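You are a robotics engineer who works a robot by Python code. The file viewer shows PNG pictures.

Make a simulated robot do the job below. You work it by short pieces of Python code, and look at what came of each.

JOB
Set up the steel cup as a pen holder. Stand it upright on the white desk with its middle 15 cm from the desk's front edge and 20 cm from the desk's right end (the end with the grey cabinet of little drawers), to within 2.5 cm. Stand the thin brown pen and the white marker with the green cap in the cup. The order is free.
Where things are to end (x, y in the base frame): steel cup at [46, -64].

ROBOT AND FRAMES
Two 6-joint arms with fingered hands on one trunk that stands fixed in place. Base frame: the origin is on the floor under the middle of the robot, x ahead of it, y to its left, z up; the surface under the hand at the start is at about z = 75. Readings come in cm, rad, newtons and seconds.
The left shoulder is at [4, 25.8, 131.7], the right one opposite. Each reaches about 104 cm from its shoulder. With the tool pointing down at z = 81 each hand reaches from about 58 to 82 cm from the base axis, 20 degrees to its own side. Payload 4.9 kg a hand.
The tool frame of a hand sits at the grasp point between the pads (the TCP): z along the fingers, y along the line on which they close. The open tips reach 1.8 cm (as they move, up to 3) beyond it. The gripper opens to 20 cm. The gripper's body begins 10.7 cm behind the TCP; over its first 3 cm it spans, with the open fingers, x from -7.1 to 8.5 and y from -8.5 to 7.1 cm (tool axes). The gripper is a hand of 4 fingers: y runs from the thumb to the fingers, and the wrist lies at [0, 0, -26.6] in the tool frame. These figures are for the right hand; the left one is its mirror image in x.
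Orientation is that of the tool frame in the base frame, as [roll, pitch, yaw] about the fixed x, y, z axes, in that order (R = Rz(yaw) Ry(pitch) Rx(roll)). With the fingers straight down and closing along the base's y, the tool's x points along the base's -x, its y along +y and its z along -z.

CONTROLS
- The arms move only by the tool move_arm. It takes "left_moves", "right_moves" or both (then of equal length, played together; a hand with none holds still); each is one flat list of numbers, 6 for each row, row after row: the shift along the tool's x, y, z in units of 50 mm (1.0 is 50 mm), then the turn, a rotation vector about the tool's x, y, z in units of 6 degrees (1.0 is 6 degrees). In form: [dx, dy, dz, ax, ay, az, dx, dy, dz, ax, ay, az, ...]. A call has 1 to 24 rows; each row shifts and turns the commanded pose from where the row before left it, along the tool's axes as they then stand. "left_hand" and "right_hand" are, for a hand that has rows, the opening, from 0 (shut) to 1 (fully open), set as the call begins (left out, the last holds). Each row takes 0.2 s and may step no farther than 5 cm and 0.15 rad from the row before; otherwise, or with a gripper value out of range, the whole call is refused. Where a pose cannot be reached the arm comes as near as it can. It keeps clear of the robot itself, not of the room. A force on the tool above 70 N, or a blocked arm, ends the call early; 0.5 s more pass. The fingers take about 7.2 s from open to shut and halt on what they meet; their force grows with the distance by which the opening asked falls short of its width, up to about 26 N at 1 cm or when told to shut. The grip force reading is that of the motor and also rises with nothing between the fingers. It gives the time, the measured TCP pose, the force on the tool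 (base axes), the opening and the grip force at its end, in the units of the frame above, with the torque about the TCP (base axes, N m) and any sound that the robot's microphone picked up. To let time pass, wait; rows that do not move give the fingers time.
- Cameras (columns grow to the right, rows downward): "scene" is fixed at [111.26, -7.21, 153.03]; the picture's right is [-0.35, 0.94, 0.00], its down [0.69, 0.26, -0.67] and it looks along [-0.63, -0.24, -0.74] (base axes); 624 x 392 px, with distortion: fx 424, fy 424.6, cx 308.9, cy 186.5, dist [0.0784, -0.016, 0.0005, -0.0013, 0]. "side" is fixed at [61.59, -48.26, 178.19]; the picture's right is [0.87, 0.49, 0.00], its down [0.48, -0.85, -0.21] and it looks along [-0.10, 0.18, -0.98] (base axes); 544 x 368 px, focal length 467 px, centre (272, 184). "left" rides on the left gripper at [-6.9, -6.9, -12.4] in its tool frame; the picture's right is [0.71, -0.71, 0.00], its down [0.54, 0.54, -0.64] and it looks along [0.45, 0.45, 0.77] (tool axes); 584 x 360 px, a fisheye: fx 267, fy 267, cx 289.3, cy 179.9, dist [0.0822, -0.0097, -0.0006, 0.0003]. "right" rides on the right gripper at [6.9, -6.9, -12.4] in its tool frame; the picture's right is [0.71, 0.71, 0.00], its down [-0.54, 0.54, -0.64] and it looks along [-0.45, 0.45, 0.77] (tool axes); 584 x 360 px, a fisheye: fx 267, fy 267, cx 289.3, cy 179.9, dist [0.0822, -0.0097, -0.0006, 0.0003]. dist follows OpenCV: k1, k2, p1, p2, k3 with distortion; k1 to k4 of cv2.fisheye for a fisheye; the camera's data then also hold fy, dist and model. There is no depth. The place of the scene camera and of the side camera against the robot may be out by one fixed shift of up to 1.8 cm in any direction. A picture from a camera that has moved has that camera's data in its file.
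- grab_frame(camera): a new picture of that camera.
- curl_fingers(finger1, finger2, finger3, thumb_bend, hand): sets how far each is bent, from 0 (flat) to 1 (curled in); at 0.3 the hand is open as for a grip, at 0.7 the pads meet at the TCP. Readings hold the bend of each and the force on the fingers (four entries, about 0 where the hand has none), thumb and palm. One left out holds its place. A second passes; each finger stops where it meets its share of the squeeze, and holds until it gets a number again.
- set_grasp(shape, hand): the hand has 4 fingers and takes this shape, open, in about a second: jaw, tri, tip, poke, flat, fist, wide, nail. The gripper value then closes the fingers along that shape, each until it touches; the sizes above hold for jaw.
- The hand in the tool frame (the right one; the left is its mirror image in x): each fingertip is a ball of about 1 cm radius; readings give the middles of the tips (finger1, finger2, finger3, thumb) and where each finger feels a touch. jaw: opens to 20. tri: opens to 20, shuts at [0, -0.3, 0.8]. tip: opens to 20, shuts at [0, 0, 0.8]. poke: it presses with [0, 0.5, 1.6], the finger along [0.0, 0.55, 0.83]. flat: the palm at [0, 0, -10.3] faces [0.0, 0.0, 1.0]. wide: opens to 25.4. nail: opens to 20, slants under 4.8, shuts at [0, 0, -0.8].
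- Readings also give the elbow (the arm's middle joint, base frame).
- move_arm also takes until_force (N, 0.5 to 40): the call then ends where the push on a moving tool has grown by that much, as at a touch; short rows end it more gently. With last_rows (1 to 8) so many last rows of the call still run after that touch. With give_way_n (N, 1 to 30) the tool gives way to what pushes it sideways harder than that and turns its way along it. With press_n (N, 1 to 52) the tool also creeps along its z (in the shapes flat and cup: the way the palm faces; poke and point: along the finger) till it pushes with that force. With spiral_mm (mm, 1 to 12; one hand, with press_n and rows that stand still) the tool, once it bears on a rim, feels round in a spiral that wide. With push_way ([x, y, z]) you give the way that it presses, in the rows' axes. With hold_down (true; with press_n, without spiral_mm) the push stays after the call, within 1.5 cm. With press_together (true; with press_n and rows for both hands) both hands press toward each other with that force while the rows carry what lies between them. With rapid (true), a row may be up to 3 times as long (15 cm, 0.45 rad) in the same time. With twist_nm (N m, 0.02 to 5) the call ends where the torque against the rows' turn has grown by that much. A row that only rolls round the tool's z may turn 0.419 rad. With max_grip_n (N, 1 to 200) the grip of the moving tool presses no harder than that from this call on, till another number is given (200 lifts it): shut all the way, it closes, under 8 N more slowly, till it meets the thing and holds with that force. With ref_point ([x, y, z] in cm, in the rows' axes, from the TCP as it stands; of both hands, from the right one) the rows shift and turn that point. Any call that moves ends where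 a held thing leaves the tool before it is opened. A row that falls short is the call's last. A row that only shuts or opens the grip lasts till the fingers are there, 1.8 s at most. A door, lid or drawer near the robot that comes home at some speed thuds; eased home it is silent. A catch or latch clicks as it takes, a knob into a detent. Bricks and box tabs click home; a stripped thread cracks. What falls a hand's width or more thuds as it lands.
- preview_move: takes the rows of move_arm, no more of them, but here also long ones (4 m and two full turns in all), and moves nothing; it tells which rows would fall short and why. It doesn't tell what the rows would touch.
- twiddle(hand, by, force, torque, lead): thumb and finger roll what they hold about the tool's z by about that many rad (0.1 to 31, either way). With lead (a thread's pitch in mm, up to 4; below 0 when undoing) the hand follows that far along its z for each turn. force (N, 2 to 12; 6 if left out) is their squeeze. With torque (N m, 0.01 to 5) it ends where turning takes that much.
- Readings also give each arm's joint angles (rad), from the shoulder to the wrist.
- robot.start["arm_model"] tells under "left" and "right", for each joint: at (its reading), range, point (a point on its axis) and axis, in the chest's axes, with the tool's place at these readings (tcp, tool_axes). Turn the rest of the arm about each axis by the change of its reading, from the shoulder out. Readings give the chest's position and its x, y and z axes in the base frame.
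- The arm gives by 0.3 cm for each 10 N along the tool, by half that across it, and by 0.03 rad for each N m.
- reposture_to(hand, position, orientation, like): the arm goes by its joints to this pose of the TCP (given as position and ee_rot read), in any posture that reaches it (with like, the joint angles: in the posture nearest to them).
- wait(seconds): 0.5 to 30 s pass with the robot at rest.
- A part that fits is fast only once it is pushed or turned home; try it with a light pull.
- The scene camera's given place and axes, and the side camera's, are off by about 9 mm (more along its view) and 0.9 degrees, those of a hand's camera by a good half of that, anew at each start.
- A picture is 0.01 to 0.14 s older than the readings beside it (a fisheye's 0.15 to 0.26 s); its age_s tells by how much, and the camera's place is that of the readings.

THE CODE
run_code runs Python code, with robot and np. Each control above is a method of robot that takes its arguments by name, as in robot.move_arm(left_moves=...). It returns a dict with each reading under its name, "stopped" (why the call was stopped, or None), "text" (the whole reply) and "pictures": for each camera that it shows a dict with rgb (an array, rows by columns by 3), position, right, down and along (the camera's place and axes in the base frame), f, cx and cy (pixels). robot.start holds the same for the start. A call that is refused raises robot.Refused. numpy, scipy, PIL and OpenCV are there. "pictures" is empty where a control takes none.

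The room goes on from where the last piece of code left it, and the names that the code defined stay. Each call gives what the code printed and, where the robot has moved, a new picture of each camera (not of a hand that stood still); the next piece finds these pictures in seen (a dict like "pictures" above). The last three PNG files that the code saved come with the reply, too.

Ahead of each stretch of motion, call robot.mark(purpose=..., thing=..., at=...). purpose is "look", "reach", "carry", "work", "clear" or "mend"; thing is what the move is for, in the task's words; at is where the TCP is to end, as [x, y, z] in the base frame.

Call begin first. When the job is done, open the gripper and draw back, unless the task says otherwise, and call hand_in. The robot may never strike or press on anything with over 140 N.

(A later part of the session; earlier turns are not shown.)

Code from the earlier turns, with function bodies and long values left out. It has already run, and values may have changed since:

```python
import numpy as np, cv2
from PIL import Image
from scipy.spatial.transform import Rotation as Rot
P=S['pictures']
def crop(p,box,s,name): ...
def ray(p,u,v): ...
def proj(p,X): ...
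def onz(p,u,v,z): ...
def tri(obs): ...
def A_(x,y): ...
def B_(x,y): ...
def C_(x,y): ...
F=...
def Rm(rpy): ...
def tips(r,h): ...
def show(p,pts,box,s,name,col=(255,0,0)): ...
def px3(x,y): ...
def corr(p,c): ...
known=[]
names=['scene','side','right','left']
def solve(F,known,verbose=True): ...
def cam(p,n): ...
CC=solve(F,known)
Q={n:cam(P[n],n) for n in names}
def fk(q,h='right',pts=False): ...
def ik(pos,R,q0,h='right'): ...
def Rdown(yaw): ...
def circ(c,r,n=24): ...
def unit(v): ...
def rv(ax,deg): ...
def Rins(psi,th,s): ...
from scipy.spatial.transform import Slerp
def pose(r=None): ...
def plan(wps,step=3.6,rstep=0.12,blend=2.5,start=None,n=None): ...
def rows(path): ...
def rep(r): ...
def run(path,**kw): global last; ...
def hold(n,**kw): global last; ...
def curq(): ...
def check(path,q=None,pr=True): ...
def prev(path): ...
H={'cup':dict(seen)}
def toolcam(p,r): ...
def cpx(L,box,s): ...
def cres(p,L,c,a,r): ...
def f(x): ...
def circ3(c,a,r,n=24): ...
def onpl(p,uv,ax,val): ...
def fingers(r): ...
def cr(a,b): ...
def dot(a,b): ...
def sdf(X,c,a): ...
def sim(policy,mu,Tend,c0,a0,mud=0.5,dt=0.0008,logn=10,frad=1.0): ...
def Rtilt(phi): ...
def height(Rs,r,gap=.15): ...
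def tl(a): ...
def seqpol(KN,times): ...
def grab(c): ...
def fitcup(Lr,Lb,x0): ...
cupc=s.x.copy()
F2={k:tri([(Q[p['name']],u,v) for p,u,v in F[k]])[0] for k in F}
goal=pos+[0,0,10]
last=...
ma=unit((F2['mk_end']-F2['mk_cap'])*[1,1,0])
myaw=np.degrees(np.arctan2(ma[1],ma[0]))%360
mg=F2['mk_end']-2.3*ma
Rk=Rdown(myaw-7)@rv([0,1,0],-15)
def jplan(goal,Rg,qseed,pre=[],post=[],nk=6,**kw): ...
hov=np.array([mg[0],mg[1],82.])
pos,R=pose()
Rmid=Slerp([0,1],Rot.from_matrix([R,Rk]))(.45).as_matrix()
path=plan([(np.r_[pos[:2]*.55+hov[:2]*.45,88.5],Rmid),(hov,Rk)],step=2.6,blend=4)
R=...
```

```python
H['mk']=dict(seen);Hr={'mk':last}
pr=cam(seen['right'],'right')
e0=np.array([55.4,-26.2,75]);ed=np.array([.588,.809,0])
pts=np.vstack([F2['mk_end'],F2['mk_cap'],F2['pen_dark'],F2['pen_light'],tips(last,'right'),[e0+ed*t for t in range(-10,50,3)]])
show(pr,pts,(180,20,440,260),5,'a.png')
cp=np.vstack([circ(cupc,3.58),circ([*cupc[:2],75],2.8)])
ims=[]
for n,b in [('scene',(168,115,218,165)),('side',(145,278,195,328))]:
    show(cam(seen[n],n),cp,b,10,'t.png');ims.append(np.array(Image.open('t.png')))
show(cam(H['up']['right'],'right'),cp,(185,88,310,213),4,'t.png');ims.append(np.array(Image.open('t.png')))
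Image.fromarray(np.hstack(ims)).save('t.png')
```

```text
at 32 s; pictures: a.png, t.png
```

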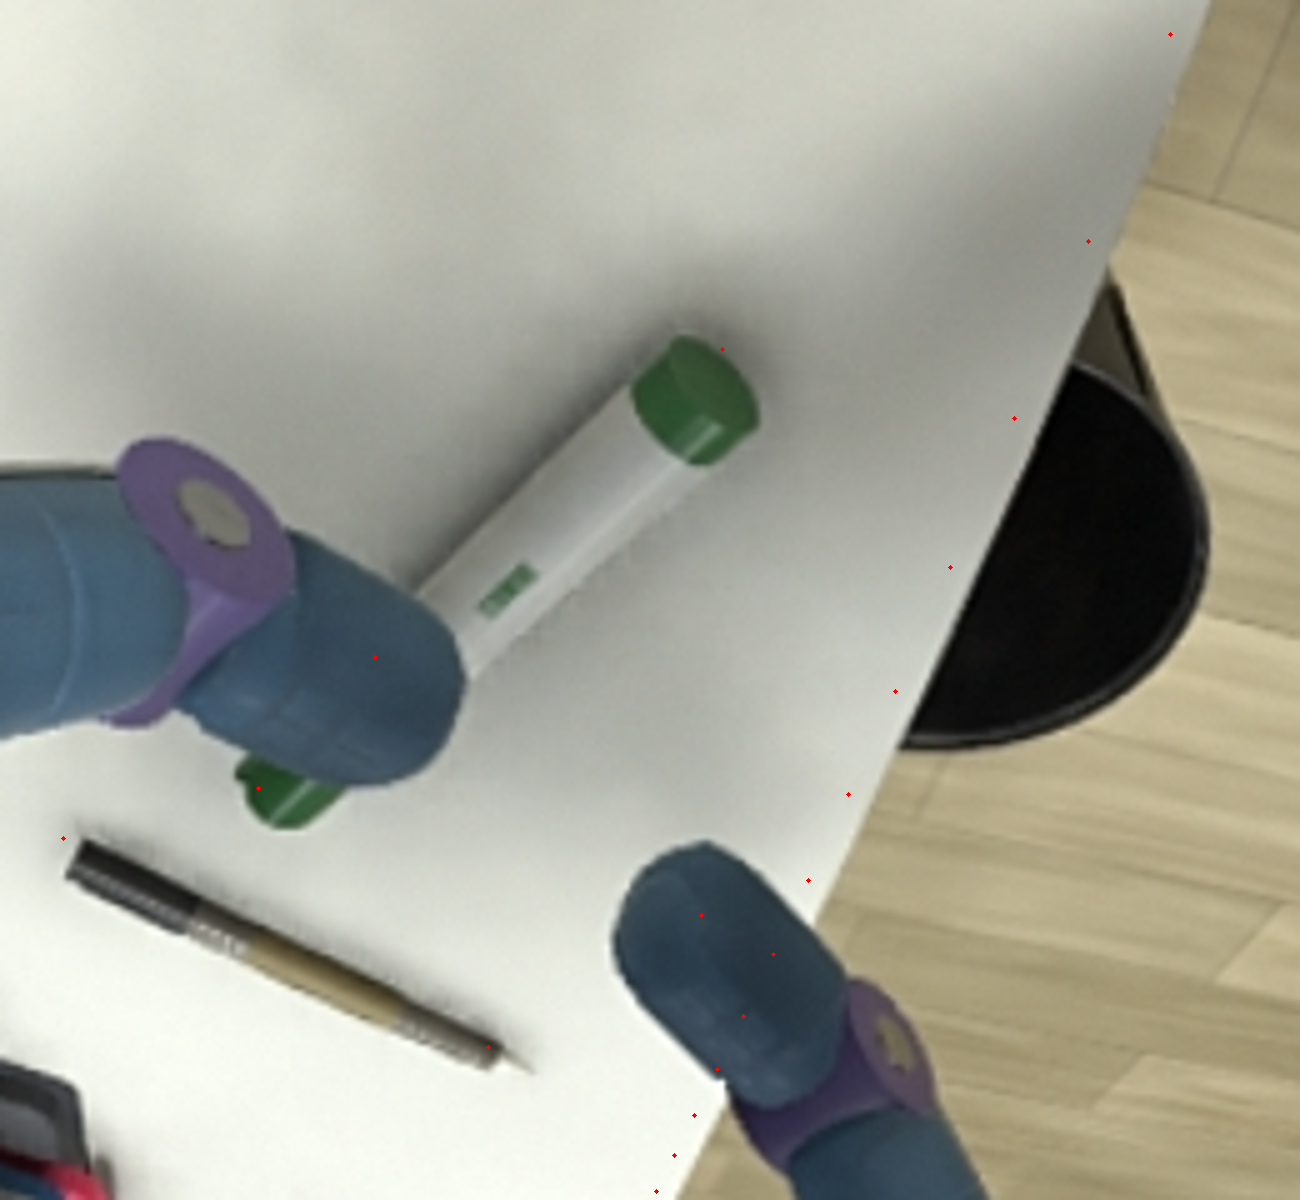

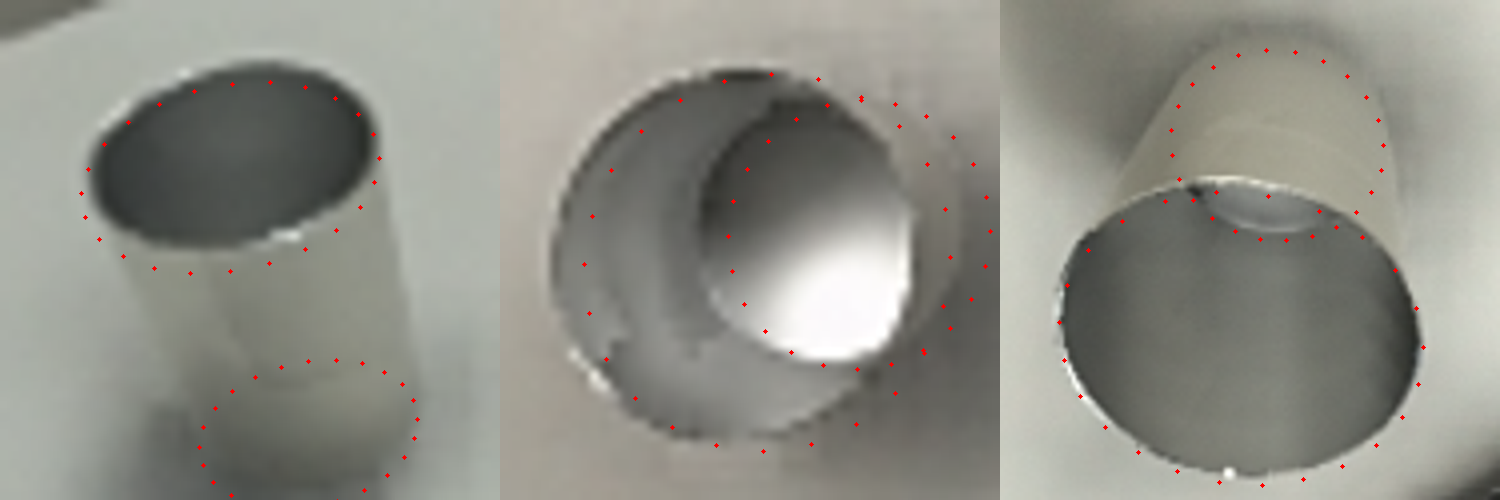

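```python
for h in ('mk','up','cup'):
    for n in H[h]: H[h][n]['name']=n
m=H['mk']['right']
def M_(x,y): return (m,*cpx([(x,y)],(180,20),5)[0])
F['mk_end']=[A_(763,405),B_(565,238),C_(868,474),M_(714,383)]
F['pen_dark']=F['pen_dark'][:3]+[M_(78,860)]
F['pen_light']=F['pen_light'][:4]+[M_(496,1056)]
F['logo']=[A_(768,476),B_(652,245),C_(860,547),M_(508,591)]
F['red']=F['red'][:3]+[(m,33.5,75.5)]
up=H['up']['right'];c_up=proj(cam(up,'right'),cupc)[0]+[-0.2,-2.6]
F['rim2']=[(H['mk']['scene'],*cpx([(233,155)],(168,115),10)[0]),(H['mk']['side'],*cpx([(233,256)],(145,278),10)[0]),(up,*c_up)]
F['rim']=F['rim'][:3]+[(H['cup']['right'],*proj(cam(H['cup']['right'],'right'),[64.32,-50.81,85.64])[0])]
Tm=tips(last,'right')
known2=known+[(*M_(366,688),Tm[3],1.5),(*M_(692,922),Tm[1],1.5)]
CC0=CC;CC=solve(F,known2)
Q={n:cam(P[n],n) for n in names};F2={k:tri([(cam(p,p['name']),u,v) for p,u,v in F[k]])[0] for k in F}
pr=cam(m,'right');TC=toolcam(m,last)
E=np.array([onz(pr,*M_(*xy)[1:],75) for xy in [(1211,2),(1145,180),(1073,362),(900,750),(677,1198)]]);print(E,(E-e0)@[.809,-.588,0])
print('marker sides',[onz(pr,*M_(*xy)[1:],75.9) for xy in [(626,388),(706,472),(418,590),(480,680)]])
print('pen sides',[onz(pr,*M_(*xy)[1:],75.55) for xy in [(88,840),(66,878),(388,990),(372,1025),(503,1045),(489,1069)]])
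```

```text
scene [-0.97  0.84  0.31] [ 0.26 -0.43  1.06]
side [-0.15  1.39  0.38] [-1.13 -0.6   0.21]
right [ 0.05 -0.39  0.09] [-0.29  0.15  0.2 ]
left [ 0.45  0.07 -0.04] [-0.04  0.5  -0.2 ]
[24.34 22.89  5.68] 37.43627477962764
rim [ 63.91 -50.95  85.67] [0.05, 0.04, 0.15, 0.14]
mk_end [ 63.43 -22.58  76.11] [0.08, 0.04, 0.05, 0.07]
mk_cap [ 76.19 -17.    76.14] [0.06, 0.06, 0.05]
mk_mid [ 71.55 -19.2   76.74] [0.09, 0.02, 0.11]
pen_dark [ 83.22 -16.54  75.69] [0.04, 0.12, 0.1, 0.19]
pen_light [77.38 -5.9  75.78] [0.09, 0.05, 0.09, 0.05, 0.08]
btn [ 52.23 -49.34  76.9 ] [0.04, 0.06, 0.06]
red [ 82.03 -37.15  79.45] [0.1, 0.07, 0.13, 0.06]
seam [ 55.14 -26.03  75.06] [0.27, 0.1, 0.18]
lcd1 [ 52.71 -46.5   76.83] [0.16, 0.29, 0.13]
lcd2 [ 56.24 -41.7   76.73] [0.12, 0.08, 0.07]
lcd3 [ 58.19 -43.13  76.79] [0.1, 0.16, 0.07]
lcd4 [ 54.66 -47.99  76.95] [0.1, 0.09, 0.03]
cabc [ 87.39 -60.73  75.03] [0.04, 0.04]
logo [ 67.77 -20.79  76.8 ] [0.01, 0.02, 0.03, 0.03]
rim2 [ 46.15 -64.68  83.96] [0.03, 0.03, 0.02]
[('scene', [0.5, -1.1]), ('scene', [-1.8, -0.0]), ('scene', [-0.6, 1.5]), ('scene', [0.9, 1.5]), ('scene', [-0.8, 0.6]), ('scene', [-0.4, -0.3]), ('scene', [0.1, -0.7]), ('scene', [0.1, -0.7]), ('side', [2.2, -0.2]), ('side', [-1.7, 1.8]), ('side', [-1.5, 0.8]), ('right', [0.2, 8.5]), ('right', [-0.3, 9.8]), ('right', [-1.8, -0.1]), ('right', [0.1, 0.5]), ('left', [-1.5, 0.2]), ('left', [1.0, 2.2]), ('left', [0.6, -0.6]), ('left', [-0.7, -0.5]), ('right', [1.9, -2.5]), ('right', [1.1, 0.9])]
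[[ 55.82 -25.03  75.  ]
 [ 57.22 -22.98  75.  ]
 [ 58.87 -20.59  75.  ]
 [ 63.87 -13.53  75.  ]
 [ 77.17   5.11  75.  ]] [-0.35 -0.42 -0.49 -0.6  -0.8 ]
marker sides [array([ 64.74, -22.91,  75.9 ]), array([ 64.31, -21.15,  75.9 ]), array([ 69.84, -20.7 ,  75.9 ]), array([ 69.96, -18.47,  75.9 ])]
pen sides [array([ 82.46, -16.77,  75.55]), array([ 84.43, -15.71,  75.55]), array([78.62, -9.24, 75.55]), array([80.21, -7.77, 75.55]), array([77.01, -6.11, 75.55]), array([78.15, -4.98, 75.55])]
at 32 s; pictures: none, as the robot has not moved
```

```python
ma=unit((F2['mk_end']-F2['mk_cap'])*[1,1,0]);mg=F2['mk_end']-2.3*ma;cupc=F2['rim2'].copy()
pin=np.array([0,0,-.76])
goal=np.array([mg[0],mg[1],76.75])-Rk@pin
def edgeclear(p,R):
    X=p+np.linspace([5.6,0,-11.3],[14.5,0,-1.15],40)@R.T
    d=(X-e0)@[.809,-.588,0]+.4;h=X[:,2]-75.1
    return np.min(np.hypot(np.minimum(d,0),np.maximum(h,0)))
print(goal,edgeclear(goal,Rk),edgeclear(goal-[0,0,.7],Rk))
path=plan([(goal,Rk)],step=1.2)
if edgeclear(goal-[0,0,.7],Rk)>1.5 and prev(path):
    robot.mark(purpose='reach',thing='white marker with the green cap',at=list(goal))
    run(path)
    print(tips(last,'right'))
```

```text
[ 65.72 -21.6   76.02] 2.0954416858446154 1.8922362747000039
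every row is in reach
right fingertips at the last pose, as now bent (base frame): [[52.2, -25.7, 73.4], [64.9, -19.3, 76.8], [79.0, -17.9, 81.0], [66.3, -24.2, 76.8]]
{'position': [65.92, -21.69, 76.07], 'ee_rot': [-3.141, 0.266, -2.856], 'contact_force': [-0.7, 1.3, 0.7], 'wrist_torque': [0.09, 0.03, 0.0], 'width': 3.23, 'grasp_force': 0.0, 'shape': 'nail', 'bend': [0.0, 0.69, 0.0, 0.59], 'finger forces': [0.0, 0.1, 0.0, 0.1, 0.0, 0.0], 'fingertips': [[14.33, -0.03, -1.07], [-0.01, 2.63, -0.77], [-14.56, -0.04, -1.19], [0.06, -2.6, -0.75]], 'joint angles': [0.339, -0.049, 0.0, 1.419, 0.593, -1.817, -1.272], 'elbow': [19.45, -23.93, 97.59]} stopped: None t 34.1
["right joints allow a turn about the tool's z of: [4.189, -1.745]"]
[[ 52.39 -25.69  73.34]
 [ 64.99 -19.22  76.81]
 [ 79.11 -17.86  81.05]
 [ 66.41 -24.26  76.78]]
at 34 s; pictures: scene, right, side
```

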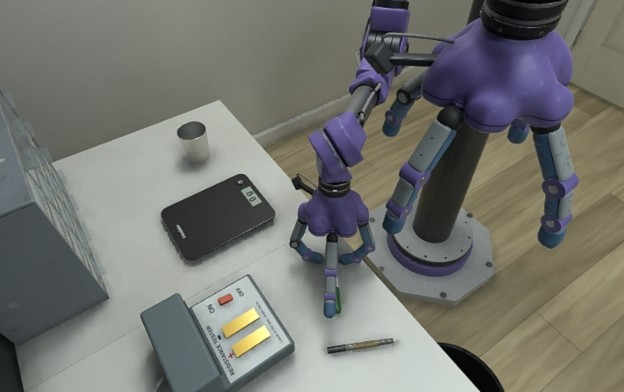

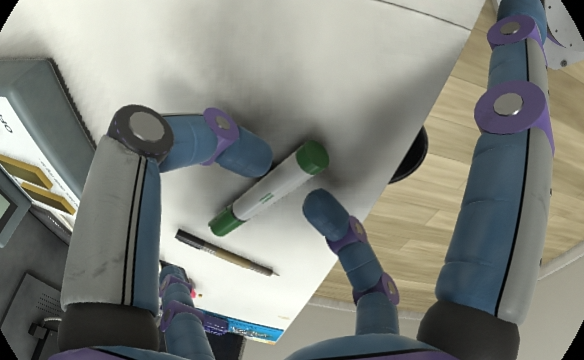

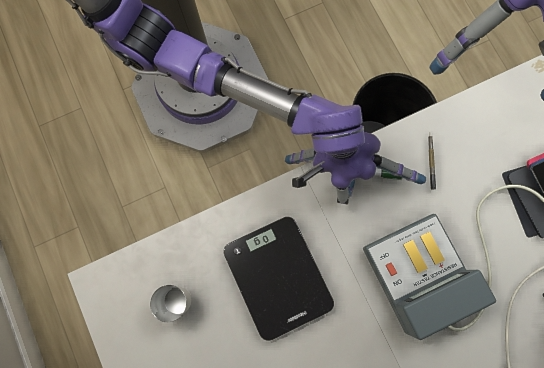

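```python
H['mk2']=dict(seen);Hr['mk2']=last
pos,R=pose();pw=[float(v) for v in R.T@[0,0,-1]]
robot.mark(purpose='reach',thing='white marker with the green cap',at=[pos[0],pos[1],75.4])
hold(3,press_n=3,push_way=pw);print(tips(last,'right'))
if not last['stopped'] and tips(last,'right')[1,2]<76.55:
    hold(1,right_hand=0.0,max_grip_n=5,press_n=3,push_way=pw);print(tips(last,'right'))
```

```text
{'position': [65.9, -21.72, 75.76], 'ee_rot': [-3.141, 0.266, -2.856], 'contact_force': [-0.9, 0.5, -0.6], 'mean force': [0.1, -0.03, 0.24], 'wrist_torque': [0.0, -0.03, 0.01], 'width': 3.23, 'grasp_force': 0.0, 'shape': 'nail', 'bend': [0.0, 0.69, 0.0, 0.59], 'finger forces': [0.0, 0.0, 0.0, 0.0, 0.0, 0.1], 'fingertips': [[14.33, -0.03, -1.07], [-0.01, 2.63, -0.77], [-14.56, -0.04, -1.19], [0.06, -2.6, -0.75]], 'joint angles': [0.337, -0.049, 0.0, 1.41, 0.586, -1.803, -1.279], 'elbow': [19.45, -23.93, 97.59]} stopped: None t 35.2
["right joints allow a turn about the tool's z of: [4.189, -1.745]"]
[[ 52.37 -25.72  73.03]
 [ 64.97 -19.25  76.5 ]
 [ 79.09 -17.89  80.74]
 [ 66.39 -24.29  76.47]]
{'position': [65.89, -21.61, 75.64], 'ee_rot': [-3.14, 0.264, -2.861], 'contact_force': [-1.1, -0.7, 4.5], 'wrist_torque': [0.0, 0.1, -0.11], 'width': 0.99, 'grasp_force': 5.1, 'shape': 'nail', 'bend': [0.15, 0.73, 0.17, 0.63], 'finger forces': [2.0, 6.1, 0.1, 0.1, 7.0, 0.1], 'fingertips': [[12.96, 0.17, 0.03], [-0.01, 1.46, -0.79], [-12.94, 0.12, -0.07], [-0.1, -1.5, -0.79]], 'touch': [[10.54, -0.74, -2.21], [-0.23, 0.83, -0.32], None, [0.12, -0.74, -0.58]], 'joint angles': [0.337, -0.049, 0.0, 1.408, 0.585, -1.799, -1.278], 'elbow': [19.45, -23.93, 97.59]} stopped: None t 37.2
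["right joints allow a turn about the tool's z of: [4.189, -1.571]"]
[[ 53.83 -24.91  72.23]
 [ 65.3  -20.26  76.4 ]
 [ 77.84 -18.04  79.08]
 [ 66.2  -23.08  76.43]]
at 37 s; pictures: scene, right, side
```

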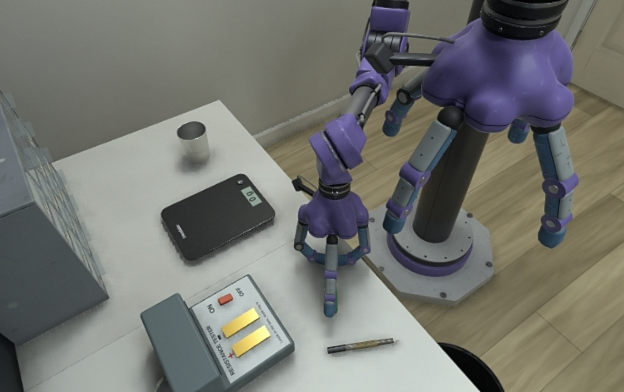

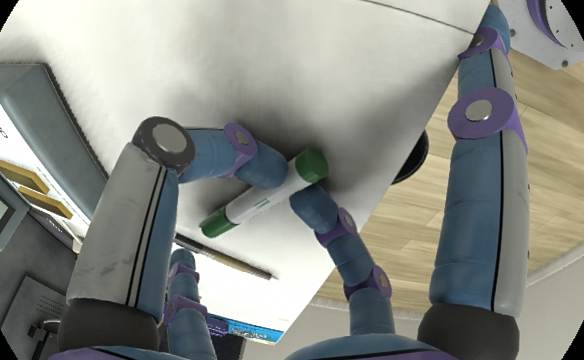

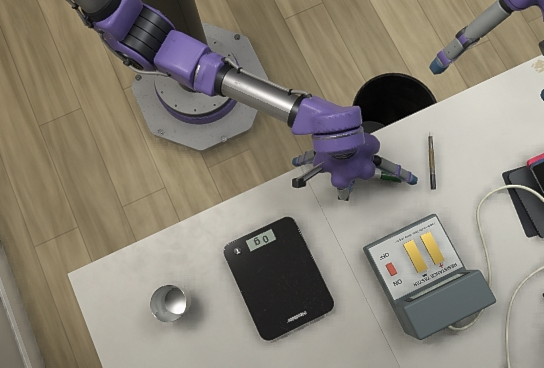

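```python
H['mk3']=dict(seen);Hr['mk3']=last
pos,R=pose();goal=pos+[-.6,0,5]
path=plan([(goal,R)],step=.9)
if prev(path):
    robot.mark(purpose='carry',thing='white marker with the green cap',at=[46.2,-66,87])
    run(path)
    g=grab('right');show(g,[],(150,100,400,330),5,'a.png');show(grab('scene'),[],(280,170,390,320),6,'b.png')
```

```text
every row is in reach
right fingertips at the last pose, as now bent (base frame): [[53.2, -25.0, 77.1], [64.6, -20.3, 81.2], [77.2, -18.2, 83.8], [65.5, -23.2, 81.3]]
{'position': [65.21, -21.74, 80.44], 'ee_rot': [3.142, 0.266, -2.859], 'contact_force': [0.0, 0.0, -0.7], 'wrist_torque': [0.02, 0.0, 0.0], 'width': 0.9, 'grasp_force': 5.2, 'shape': 'nail', 'bend': [0.17, 0.73, 0.22, 0.63], 'finger forces': [0.1, 4.9, 0.1, 0.0, 4.9, 0.1], 'fingertips': [[12.62, 0.07, 0.14], [0.03, 1.53, -0.64], [-12.12, 0.0, 0.39], [-0.1, -1.5, -0.79]], 'touch': [None, [0.0, 0.85, -0.32], None, [0.13, -0.7, -0.67]], 'joint angles': [0.34, -0.054, 0.0, 1.525, 0.661, -1.969, -1.194], 'elbow': [19.53, -24.11, 97.56]} stopped: None t 39.1
["right joints allow a turn about the tool's z of: [4.189, -1.745]"]
at 39 s; pictures: scene, right, side, a.png, b.png
```

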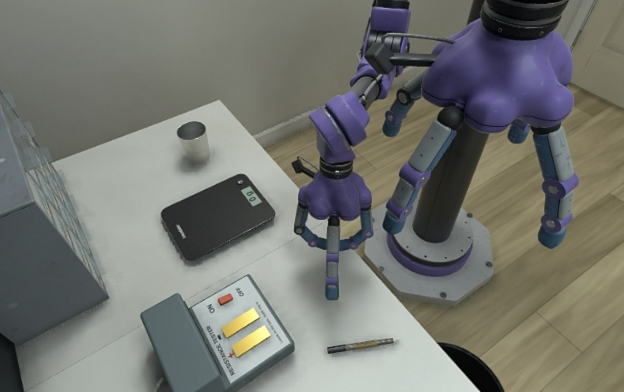

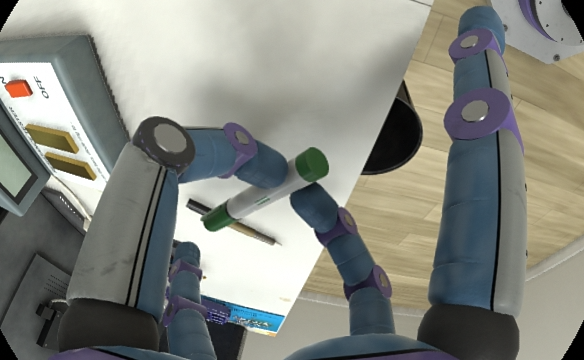

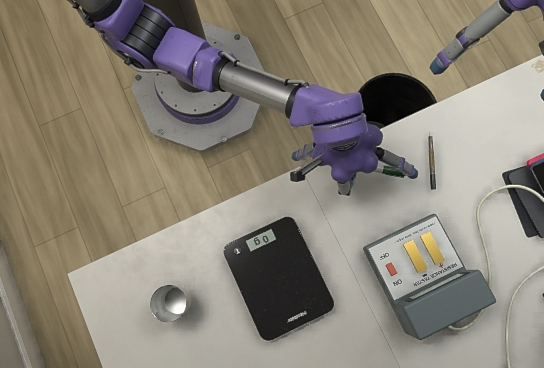

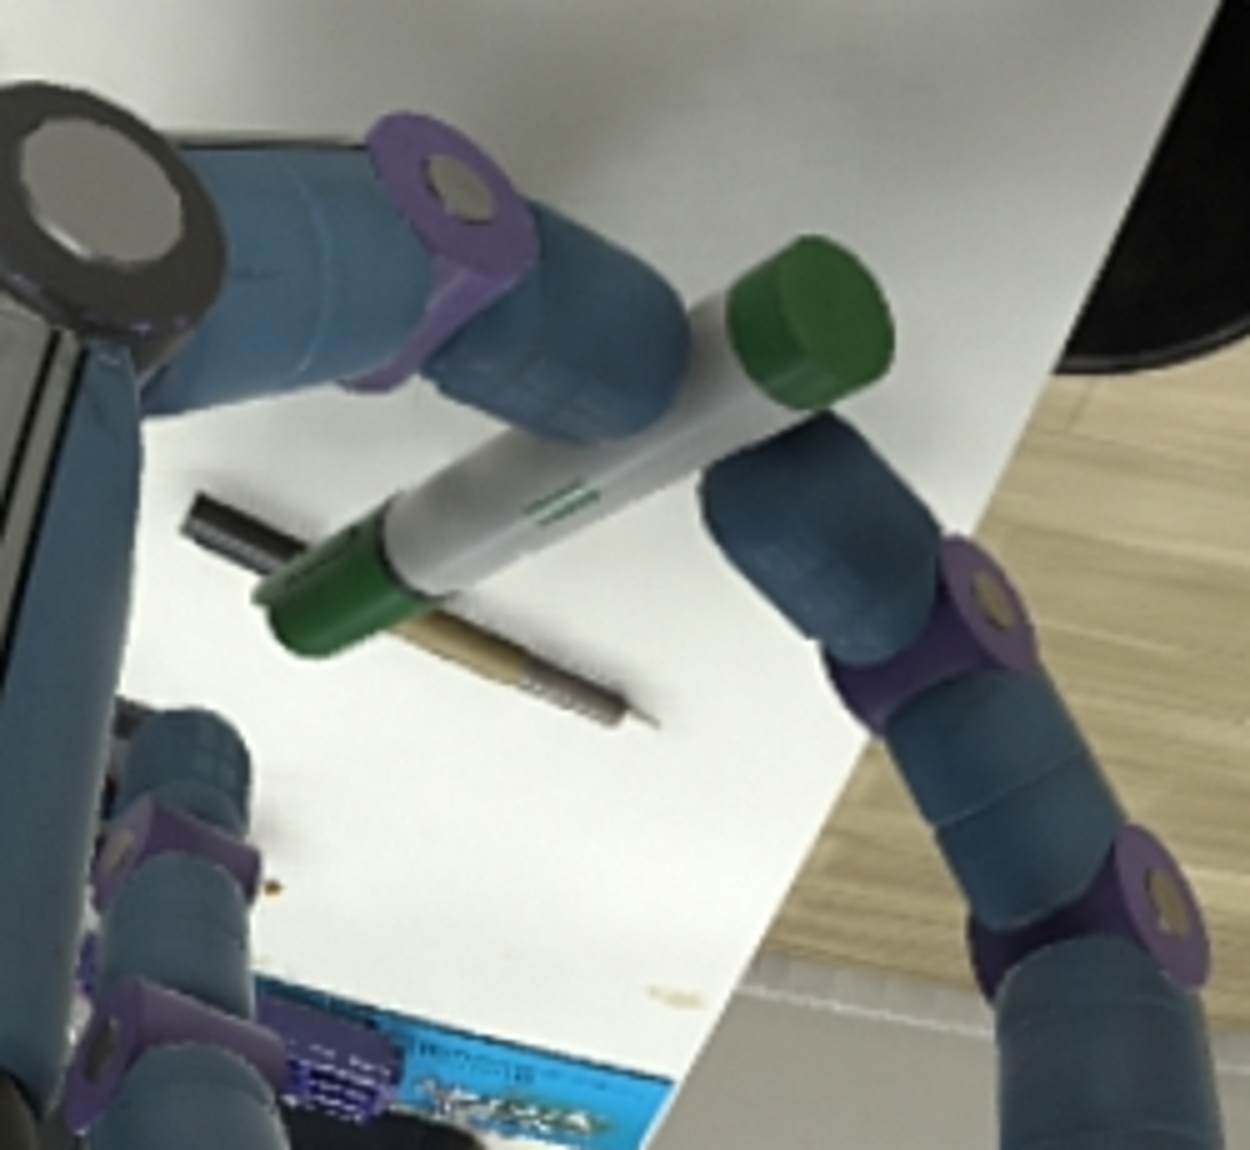

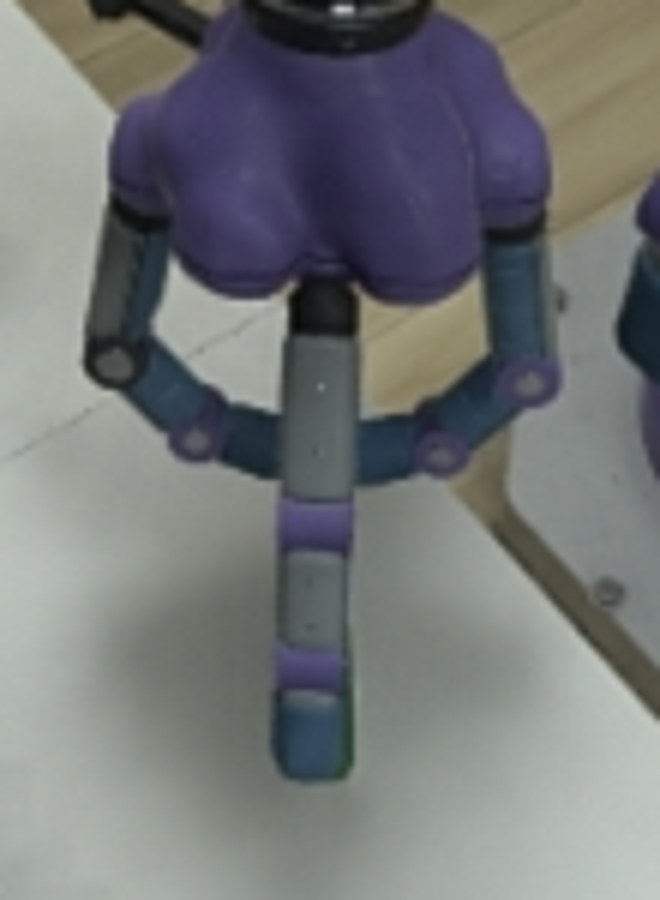

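```python
H['mk4']=dict(seen);Hr['mk4']=last
uvE,uvC,uvM=cpx([(840,305),(298,622),(420,553)],(150,100),5)
for y in (-.3,0,.08,.3): print(y,onpl(TC,uvE,1,y),onpl(TC,uvC,1,y),onpl(TC,uvM,1,y),np.linalg.norm(onpl(TC,uvE,1,y)-onpl(TC,uvC,1,y)))
pos,R=pose()
mE=onpl(TC,uvE,1,.05);mC=onpl(TC,uvC,1,.2)
show(cam(seen['side'],'side'),np.vstack([pos+R@mE,pos+R@mC,tips(last,'right')]),(340,130,440,200),10,'a.png')
for psi in (-130,-110,-90,-70):
  for th in (45,50,55):
    q,e=ik(np.array([*cupc[:2],87.])+3*np.array([np.cos(np.radians(psi)),np.sin(np.radians(psi)),0]),Rins(psi,th,-1),curq());print(psi,th,q,round(e,2))
```

```text
-0.3 [ 2.36 -0.3  -1.29] [-8.5  -0.3   0.95] [-5.07 -0.3   0.19] 11.086146068271093
0 [ 2.15  0.   -0.8 ] [-9.19  0.    1.54] [-5.61  0.    0.75] 11.582570410744403
0.08 [ 2.1   0.08 -0.67] [-9.37  0.08  1.7 ] [-5.76  0.08  0.9 ] 11.714950235403954
0.3 [ 1.95  0.3  -0.31] [-9.88  0.3   2.13] [-6.15  0.3   1.31] 12.078994753217716
-130 45 [ 0.32  0.58  0.    1.35  1.1  -2.86 -1.51] 0.38
-130 50 [ 0.35  0.52  0.    1.3   0.96 -2.86 -1.55] 0.34
-130 55 [ 0.37  0.48  0.    1.25  0.83 -2.86 -1.58] 0.1
-110 45 [ 0.15  0.63  0.    1.57  0.82 -2.49 -2.03] 0.0
-110 50 [ 0.16  0.57  0.    1.54  0.66 -2.47 -2.07] 0.0
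-110 55 [ 0.17  0.52  0.    1.51  0.49 -2.44 -2.12] 0.0
-90 45 [-0.03  0.76  0.    1.75  0.71 -2.13 -2.39] 0.0
-90 50 [-0.03  0.69  0.    1.74  0.54 -2.12 -2.42] 0.0
-90 55 [-0.03  0.62  0.    1.72  0.37 -2.09 -2.45] 0.0
-70 45 [-0.26  1.    0.    1.87  0.69 -1.73 -2.61] 0.0
-70 50 [-0.26  0.92  0.    1.88  0.54 -1.74 -2.62] 0.0
-70 55 [-0.27  0.84  0.    1.87  0.37 -1.73 -2.64] 0.0
at 39 s; pictures: a.png
```

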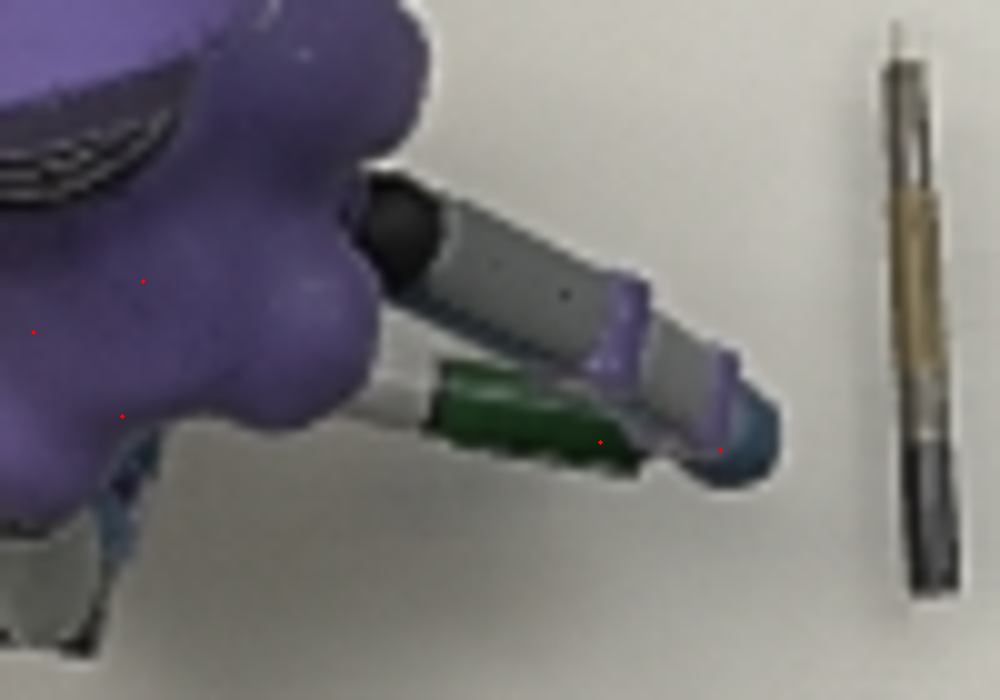

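```python
gf=robot.grab_frame(camera='right');print(gf.get('right_fingertips'),gf['text'][-300:])
pos,R=pose();ps=cam(seen['side'],'side');pr=cam(seen['right'],'right')
for uv,xy in ((uvM,(438,397)),(uvC,(660,432))):
    X,e=tri([(pr,*uv),(ps,*cpx([xy],(340,130),10)[0])]);print(R.T@(X-pos),e,np.linalg.norm(R.T@(X-pos)-mE))
mC=onpl(TC,uvC,1,.95);md=unit(mC-mE);mC=mE+13.9*md;print(mC,md)
def inspose(d,psi,gam):
    # tool pose in which d leans gam from straight down, toward -heading(psi)
    h=np.array([np.cos(np.radians(psi)),np.sin(np.radians(psi)),0]);g=np.radians(gam)
    dw=-h*np.sin(g)-np.array([0,0,np.cos(g)]);fw=h*np.cos(g)-np.array([0,0,np.sin(g)])
    ft=unit(np.array([0,0,1.])-d*d[2])
    return np.array([dw,fw,np.cross(dw,fw)]).T@np.array([d,ft,np.cross(d,ft)]),h
Ri,hh=inspose(md,-108,17);print(Ri,tl(-Ri[:,2]))
f3=np.array([-12.1,0,.4]);print('finger3 - marker end',Ri@(f3-mC),Ri@(np.array([-14.6,0,-1.2])-mC),'pinch',Ri@(pin-mC))
u=unit((Ri@(f3-mC))*[1,1,0])
endw=np.r_[cupc[:2]+1.7*u[:2],cupc[2]+1.5];hovI=endw-Ri@mC;print(hovI)
sl=Slerp([0,1],Rot.from_matrix([R,Ri]))
path=plan([(np.r_[pos[:2]*.8+hovI[:2]*.2,88],sl(.2).as_matrix()),(np.r_[pos[:2]*.25+hovI[:2]*.75,hovI[2]+1],sl(.85).as_matrix()),(hovI,Ri)],step=2.3,rstep=.1,blend=3,n=24)
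check(path);prev(path)
for p,R_ in path: print(p+R_@mC,p+R_@f3,p+R_@[12.6,0,.1])
```

```text
None taken
[-6.25  0.48  1.69] [0.12, 0.12] 8.722254332457174
[-10.79   0.81   3.17] [0.13, 0.13] 13.501952595711778
[-11.15   0.93   3.34] [-0.95  0.06  0.29]
[[-0.24 -0.94 -0.26]
 [-0.51  0.34 -0.79]
 [ 0.83 -0.06 -0.56]] 56.03802218715999
finger3 - marker end [1.85 2.48 0.9 ] [ 2.85  5.02 -0.27] pinch [-0.7  -2.77 11.57]
[ 46.27 -66.68  96.6 ]
[ 64.89 -22.5   81.08] [ 0.24  0.06 -0.97] [ 0.35 -0.04  0.    1.54  0.69 -2.01 -1.19] 0.0
[ 64.25 -24.02  82.36] [ 0.21  0.04 -0.98] [ 0.36 -0.02  0.    1.56  0.74 -2.11 -1.16] 0.0
[ 63.51 -25.77  83.82] [ 0.17  0.01 -0.99] [ 0.38  0.    0.    1.57  0.81 -2.23 -1.13] 0.0
[ 62.77 -27.53  85.27] [ 0.14 -0.02 -0.99] [ 0.4   0.03  0.    1.59  0.88 -2.35 -1.1 ] 0.0
[ 62.02 -29.32  86.64] [ 0.1  -0.06 -0.99] [ 0.41  0.05  0.    1.6   0.95 -2.47 -1.06] 0.0
[ 61.22 -31.2   87.85] [ 0.06 -0.09 -0.99] [ 0.43  0.07  0.    1.6   1.03 -2.6  -1.02] 0.0
[ 60.39 -33.18  88.86] [ 0.02 -0.14 -0.99] [ 0.45  0.09  0.    1.6   1.13 -2.74 -0.96] 0.0
[ 59.53 -35.23  89.73] [-0.02 -0.19 -0.98] [ 0.46  0.11  0.    1.6   1.2  -2.86 -0.92] 0.34
[ 58.65 -37.3   90.55] [-0.06 -0.24 -0.97] [ 0.45  0.13  0.    1.6   1.15 -2.86 -1.01] 1.53
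[ 57.78 -39.39  91.36] [-0.09 -0.29 -0.95] [ 0.45  0.14  0.    1.59  1.09 -2.86 -1.09] 2.53
[ 56.9  -41.47  92.17] [-0.13 -0.34 -0.93] [ 0.45  0.15  0.    1.59  1.02 -2.86 -1.18] 3.32
[ 56.02 -43.55  92.98] [-0.16 -0.39 -0.91] [ 0.44  0.17  0.    1.59  0.95 -2.86 -1.27] 3.9
[ 55.15 -45.63  93.79] [-0.18 -0.44 -0.88] [ 0.43  0.18  0.    1.59  0.88 -2.86 -1.36] 4.25
[ 54.27 -47.71  94.6 ] [-0.21 -0.49 -0.85] [ 0.43  0.19  0.    1.59  0.81 -2.86 -1.46] 4.4
[ 53.39 -49.79  95.4 ] [-0.23 -0.54 -0.81] [ 0.42  0.21  0.    1.6   0.75 -2.86 -1.55] 4.34
[ 52.51 -51.88  96.17] [-0.24 -0.59 -0.77] [ 0.4   0.24  0.    1.61  0.7  -2.86 -1.63] 4.09
[ 51.63 -53.98  96.8 ] [-0.25 -0.64 -0.73] [ 0.39  0.27  0.    1.62  0.67 -2.86 -1.71] 3.67
[ 50.73 -56.11  97.18] [-0.26 -0.67 -0.69] [ 0.37  0.31  0.    1.63  0.66 -2.86 -1.76] 3.13
[ 49.81 -58.28  97.25] [-0.26 -0.7  -0.66] [ 0.35  0.36  0.    1.64  0.68 -2.86 -1.8 ] 2.51
[ 48.89 -60.48  97.14] [-0.26 -0.73 -0.64] [ 0.32  0.41  0.    1.65  0.71 -2.86 -1.82] 1.81
[ 47.96 -62.68  96.96] [-0.26 -0.75 -0.61] [ 0.29  0.47  0.    1.65  0.76 -2.86 -1.84] 1.05
[ 47.12 -64.68  96.78] [-0.26 -0.77 -0.58] [ 0.26  0.52  0.    1.66  0.8  -2.86 -1.84] 0.29
[ 46.56 -66.02  96.66] [-0.26 -0.78 -0.57] [ 0.24  0.56  0.    1.67  0.79 -2.83 -1.88] 0.0
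[ 46.27 -66.68  96.6 ] [-0.26 -0.79 -0.56] [ 0.23  0.57  0.    1.67  0.77 -2.8  -1.91] 0.0
right hand would fall short: row 8, 9, 10, 11, 12, 13, 14, 15, 16, 17 (row 8: joint 5 at its end (1 is at the shoulder); short by 0.7 cm and 0.017 rad; another posture of the arm reaches the last pose)
right fingertips at the last pose, as now bent (base frame): [[43.4, -73.1, 107.3], [45.1, -65.5, 97.2], [49.1, -60.7, 86.6], [48.0, -66.4, 97.4]]
[ 76.12 -17.6   80.15] [ 76.52 -18.46  83.23] [ 53.56 -25.12  77.03]
[ 75.74 -18.22  80.56] [ 76.2  -19.03  83.65] [ 53.24 -26.09  77.9 ]
[ 74.96 -19.48  81.37] [ 75.53 -20.18  84.47] [ 52.61 -28.    79.65]
[ 74.04 -20.96  82.3 ] [ 74.74 -21.52  85.4 ] [ 51.91 -30.19  81.67]
[ 73.08 -22.46  83.2 ] [ 73.91 -22.89  86.29] [ 51.24 -32.37  83.7 ]
[ 72.07 -24.02  83.99] [ 73.02 -24.31  87.06] [ 50.6  -34.58  85.69]
[ 70.97 -25.67  84.58] [ 72.05 -25.8   87.61] [ 49.98 -36.88  87.58]
[ 69.75 -27.45  84.9 ] [ 70.98 -27.39  87.89] [ 49.38 -39.28  89.36]
[ 68.44 -29.33  85.05] [ 69.8  -29.08  87.97] [ 48.82 -41.73  91.06]
[ 67.07 -31.29  85.15] [ 68.55 -30.83  87.98] [ 48.31 -44.17  92.73]
[ 65.65 -33.31  85.26] [ 67.25 -32.65  87.98] [ 47.86 -46.55  94.39]
[ 64.2  -35.39  85.39] [ 65.9  -34.53  88.  ] [ 47.46 -48.87  96.04]
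[ 62.72 -37.52  85.55] [ 64.5  -36.46  88.02] [ 47.12 -51.13  97.67]
[ 61.2  -39.72  85.75] [ 63.05 -38.46  88.07] [ 46.82 -53.32  99.29]
[ 59.67 -41.97  85.98] [ 61.57 -40.52  88.15] [ 46.56 -55.45 100.88]
[ 58.11 -44.28  86.26] [ 60.06 -42.65  88.25] [ 46.33 -57.51 102.43]
[ 56.56 -46.64  86.55] [ 58.52 -44.83  88.36] [ 46.13 -59.52 103.89]
[ 55.03 -49.05  86.78] [ 56.99 -47.08  88.42] [ 45.91 -61.49 105.15]
[ 53.56 -51.48  86.84] [ 55.52 -49.39  88.32] [ 45.6  -63.46 106.04]
[ 52.18 -53.93  86.68] [ 54.12 -51.73  88.03] [ 45.19 -65.47 106.51]
[ 50.85 -56.37  86.39] [ 52.78 -54.09  87.62] [ 44.71 -67.5  106.73]
[ 49.54 -58.82  86.05] [ 51.44 -56.47  87.17] [ 44.2  -69.53 106.84]
[ 48.35 -61.07  85.75] [ 50.23 -58.64  86.76] [ 43.74 -71.36 106.92]
[ 47.56 -62.56  85.56] [ 49.42 -60.1   86.5 ] [ 43.43 -72.58 106.96]
[ 47.17 -63.32  85.46] [ 49.02 -60.83  86.37] [ 43.28 -73.18 106.98]
at 39 s; pictures: scene, side
```

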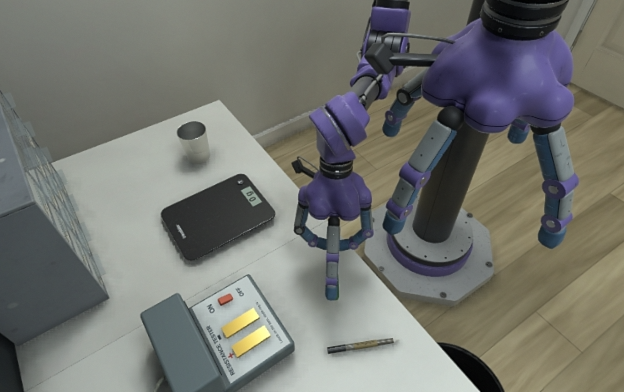

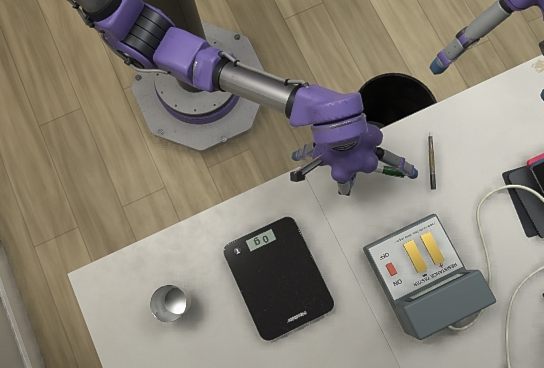

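```python
last=robot.curl_fingers(finger3=0.0,hand='right');rep(last)
show(grab('right'),[],(150,100,400,330),5,'a.png')
Ri,hh=inspose(md,-88,17);print(Ri)
endw=np.r_[cupc[:2]-1.2*hh[:2],cupc[2]+1.8];hovI=endw-Ri@mC;print(hovI)
path=jplan(hovI,Ri,[0,.7,0,1.7,.6,-2.3,-2.3],n=22,blend=1.5)
check(path);prev(path)
for p,R_ in path: print(p+R_@mC,p+R_@[-14.5,0,-1.2],p+R_@[12.6,0,.1])
```

```text
{'position': [65.2, -21.75, 80.44], 'ee_rot': [-3.14, 0.263, -2.856], 'contact_force': [0.1, 0.8, -1.1], 'mean force': [-0.18, 0.07, -0.37], 'wrist_torque': [0.01, 0.05, 0.03], 'width': 11.33, 'grasp_force': 4.8, 'shape': 'fingers', 'bend': [0.17, 0.73, 0.21, 0.63], 'finger forces': [0.0, 5.1, 0.0, 0.1, 5.1, 0.1], 'fingertips': [[12.62, 0.07, 0.14], [0.03, 1.53, -0.64], [-12.4, -0.03, 0.24], [-0.1, -1.5, -0.79]], 'touch': [None, [-0.15, 0.85, -0.26], None, [0.05, -0.77, -0.55]], 'joint angles': [0.34, -0.054, 0.0, 1.525, 0.663, -1.969, -1.194], 'elbow': [19.53, -24.11, 97.56]} stopped: None t 40.0
[]
[[-0.05 -1.    0.03]
 [-0.56  0.   -0.83]
 [ 0.83 -0.06 -0.56]]
[ 46.42 -66.95  96.9 ]
goal q [-0.01  0.78  0.    1.91  0.68 -2.37 -2.26] 0.0
[ 64.83 -22.92  80.35] [ 0.24  0.05 -0.97] [ 0.33 -0.04  0.    1.53  0.67 -1.98 -1.21] 0.0
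[ 64.09 -25.27  80.17] [ 0.23  0.01 -0.97] [ 0.32 -0.01  0.    1.55  0.67 -2.01 -1.25] 0.0
[ 63.23 -27.97  79.96] [ 0.22 -0.03 -0.97] [ 0.31  0.03  0.    1.57  0.67 -2.02 -1.3 ] 0.0
[ 62.37 -30.66  79.77] [ 0.21 -0.08 -0.97] [ 0.29  0.07  0.    1.58  0.67 -2.04 -1.35] 0.0
[ 61.44 -33.33  79.81] [ 0.2  -0.13 -0.97] [ 0.27  0.11  0.    1.6   0.67 -2.06 -1.4 ] 0.0
[ 60.46 -35.98  80.03] [ 0.19 -0.17 -0.97] [ 0.26  0.14  0.    1.62  0.67 -2.08 -1.44] 0.0
[ 59.47 -38.63  80.28] [ 0.17 -0.22 -0.96] [ 0.24  0.18  0.    1.64  0.67 -2.1  -1.5 ] 0.0
[ 58.47 -41.25  80.62] [ 0.16 -0.27 -0.95] [ 0.22  0.22  0.    1.65  0.67 -2.11 -1.55] 0.0
[ 57.41 -43.81  81.24] [ 0.15 -0.32 -0.94] [ 0.21  0.26  0.    1.67  0.68 -2.14 -1.6 ] 0.0
[ 56.34 -46.34  81.95] [ 0.13 -0.37 -0.92] [ 0.19  0.3   0.    1.69  0.68 -2.16 -1.65] 0.0
[ 55.27 -48.84  82.71] [ 0.12 -0.42 -0.9 ] [ 0.17  0.35  0.    1.71  0.68 -2.17 -1.71] 0.0
[ 54.2  -51.24  83.72] [ 0.1  -0.47 -0.88] [ 0.15  0.39  0.    1.73  0.68 -2.2  -1.76] 0.0
[ 53.13 -53.55  84.9 ] [ 0.09 -0.52 -0.85] [ 0.14  0.43  0.    1.75  0.68 -2.22 -1.82] 0.0
[ 52.06 -55.83  86.11] [ 0.08 -0.56 -0.82] [ 0.12  0.48  0.    1.77  0.68 -2.24 -1.88] 0.0
[ 51.08 -57.87  87.48] [ 0.07 -0.61 -0.79] [ 0.1   0.52  0.    1.79  0.68 -2.26 -1.94] 0.0
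[ 50.16 -59.71  88.97] [ 0.06 -0.65 -0.76] [ 0.08  0.56  0.    1.81  0.68 -2.29 -1.99] 0.0
[ 49.26 -61.53  90.48] [ 0.05 -0.69 -0.72] [ 0.06  0.61  0.    1.83  0.68 -2.3  -2.05] 0.0
[ 48.44 -63.14  92.08] [ 0.04 -0.73 -0.68] [ 0.04  0.65  0.    1.85  0.68 -2.32 -2.11] 0.0
[ 47.71 -64.51  93.78] [ 0.03 -0.77 -0.64] [ 0.03  0.69  0.    1.87  0.68 -2.35 -2.16] 0.0
[ 47.07 -65.73  95.34] [ 0.03 -0.8  -0.6 ] [ 0.01  0.73  0.    1.89  0.68 -2.36 -2.21] 0.0
[ 46.64 -66.54  96.38] [ 0.03 -0.82 -0.57] [-0.    0.76  0.    1.9   0.68 -2.37 -2.25] 0.0
[ 46.42 -66.95  96.9 ] [ 0.03 -0.83 -0.56] [-0.01  0.78  0.    1.91  0.68 -2.37 -2.26] 0.0
every row is in reach
right fingertips at the last pose, as now bent (base frame): [[45.8, -74.0, 107.5], [44.8, -66.2, 97.3], [47.0, -60.0, 86.6], [47.8, -66.1, 97.6]]
[ 76.1  -17.58  80.11] [ 78.33 -17.89  85.37] [ 53.55 -25.17  77.07]
[ 75.65 -18.57  79.86] [ 77.92 -18.71  85.11] [ 53.23 -26.63  77.12]
[ 74.74 -20.56  79.34] [ 77.06 -20.36  84.57] [ 52.6  -29.55  77.26]
[ 73.67 -22.88  78.73] [ 76.03 -22.29  83.91] [ 51.9  -32.87  77.44]
[ 72.57 -25.23  78.12] [ 74.96 -24.24  83.22] [ 51.23 -36.16  77.69]
[ 71.36 -27.56  77.66] [ 73.79 -26.18  82.65] [ 50.52 -39.43  78.25]
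[ 70.05 -29.9   77.32] [ 72.51 -28.12  82.17] [ 49.81 -42.65  79.09]
[ 68.71 -32.29  76.99] [ 71.18 -30.11  81.67] [ 49.13 -45.83  79.97]
[ 67.31 -34.69  76.73] [ 69.78 -32.13  81.2 ] [ 48.48 -48.93  81.  ]
[ 65.78 -37.07  76.68] [ 68.26 -34.12  80.9 ] [ 47.85 -51.92  82.41]
[ 64.2  -39.49  76.7 ] [ 66.66 -36.16  80.65] [ 47.25 -54.83  83.95]
[ 62.58 -41.95  76.77] [ 65.   -38.27  80.42] [ 46.7  -57.64  85.55]
[ 60.89 -44.37  77.06] [ 63.25 -40.35  80.37] [ 46.23 -60.26  87.46]
[ 59.12 -46.79  77.52] [ 61.41 -42.45  80.46] [ 45.84 -62.71  89.57]
[ 57.34 -49.26  78.04] [ 59.53 -44.63  80.59] [ 45.5  -65.03  91.68]
[ 55.6  -51.56  78.76] [ 57.67 -46.68  80.92] [ 45.29 -67.02  93.93]
[ 53.89 -53.74  79.66] [ 55.82 -48.65  81.41] [ 45.2  -68.72  96.25]
[ 52.18 -55.96  80.64] [ 53.94 -50.68  81.98] [ 45.15 -70.29  98.54]
[ 50.52 -58.04  81.79] [ 52.1  -52.62  82.71] [ 45.22 -71.58 100.86]
[ 48.94 -59.94  83.11] [ 50.33 -54.41  83.64] [ 45.41 -72.56 103.2 ]
[ 47.52 -61.69  84.4 ] [ 48.7  -56.09  84.56] [ 45.62 -73.35 105.27]
[ 46.58 -62.88  85.3 ] [ 47.61 -57.25  85.23] [ 45.76 -73.84 106.62]
[ 46.11 -63.48  85.76] [ 47.07 -57.84  85.57] [ 45.83 -74.08 107.28]
at 40 s; pictures: scene, right, side, a.png
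```

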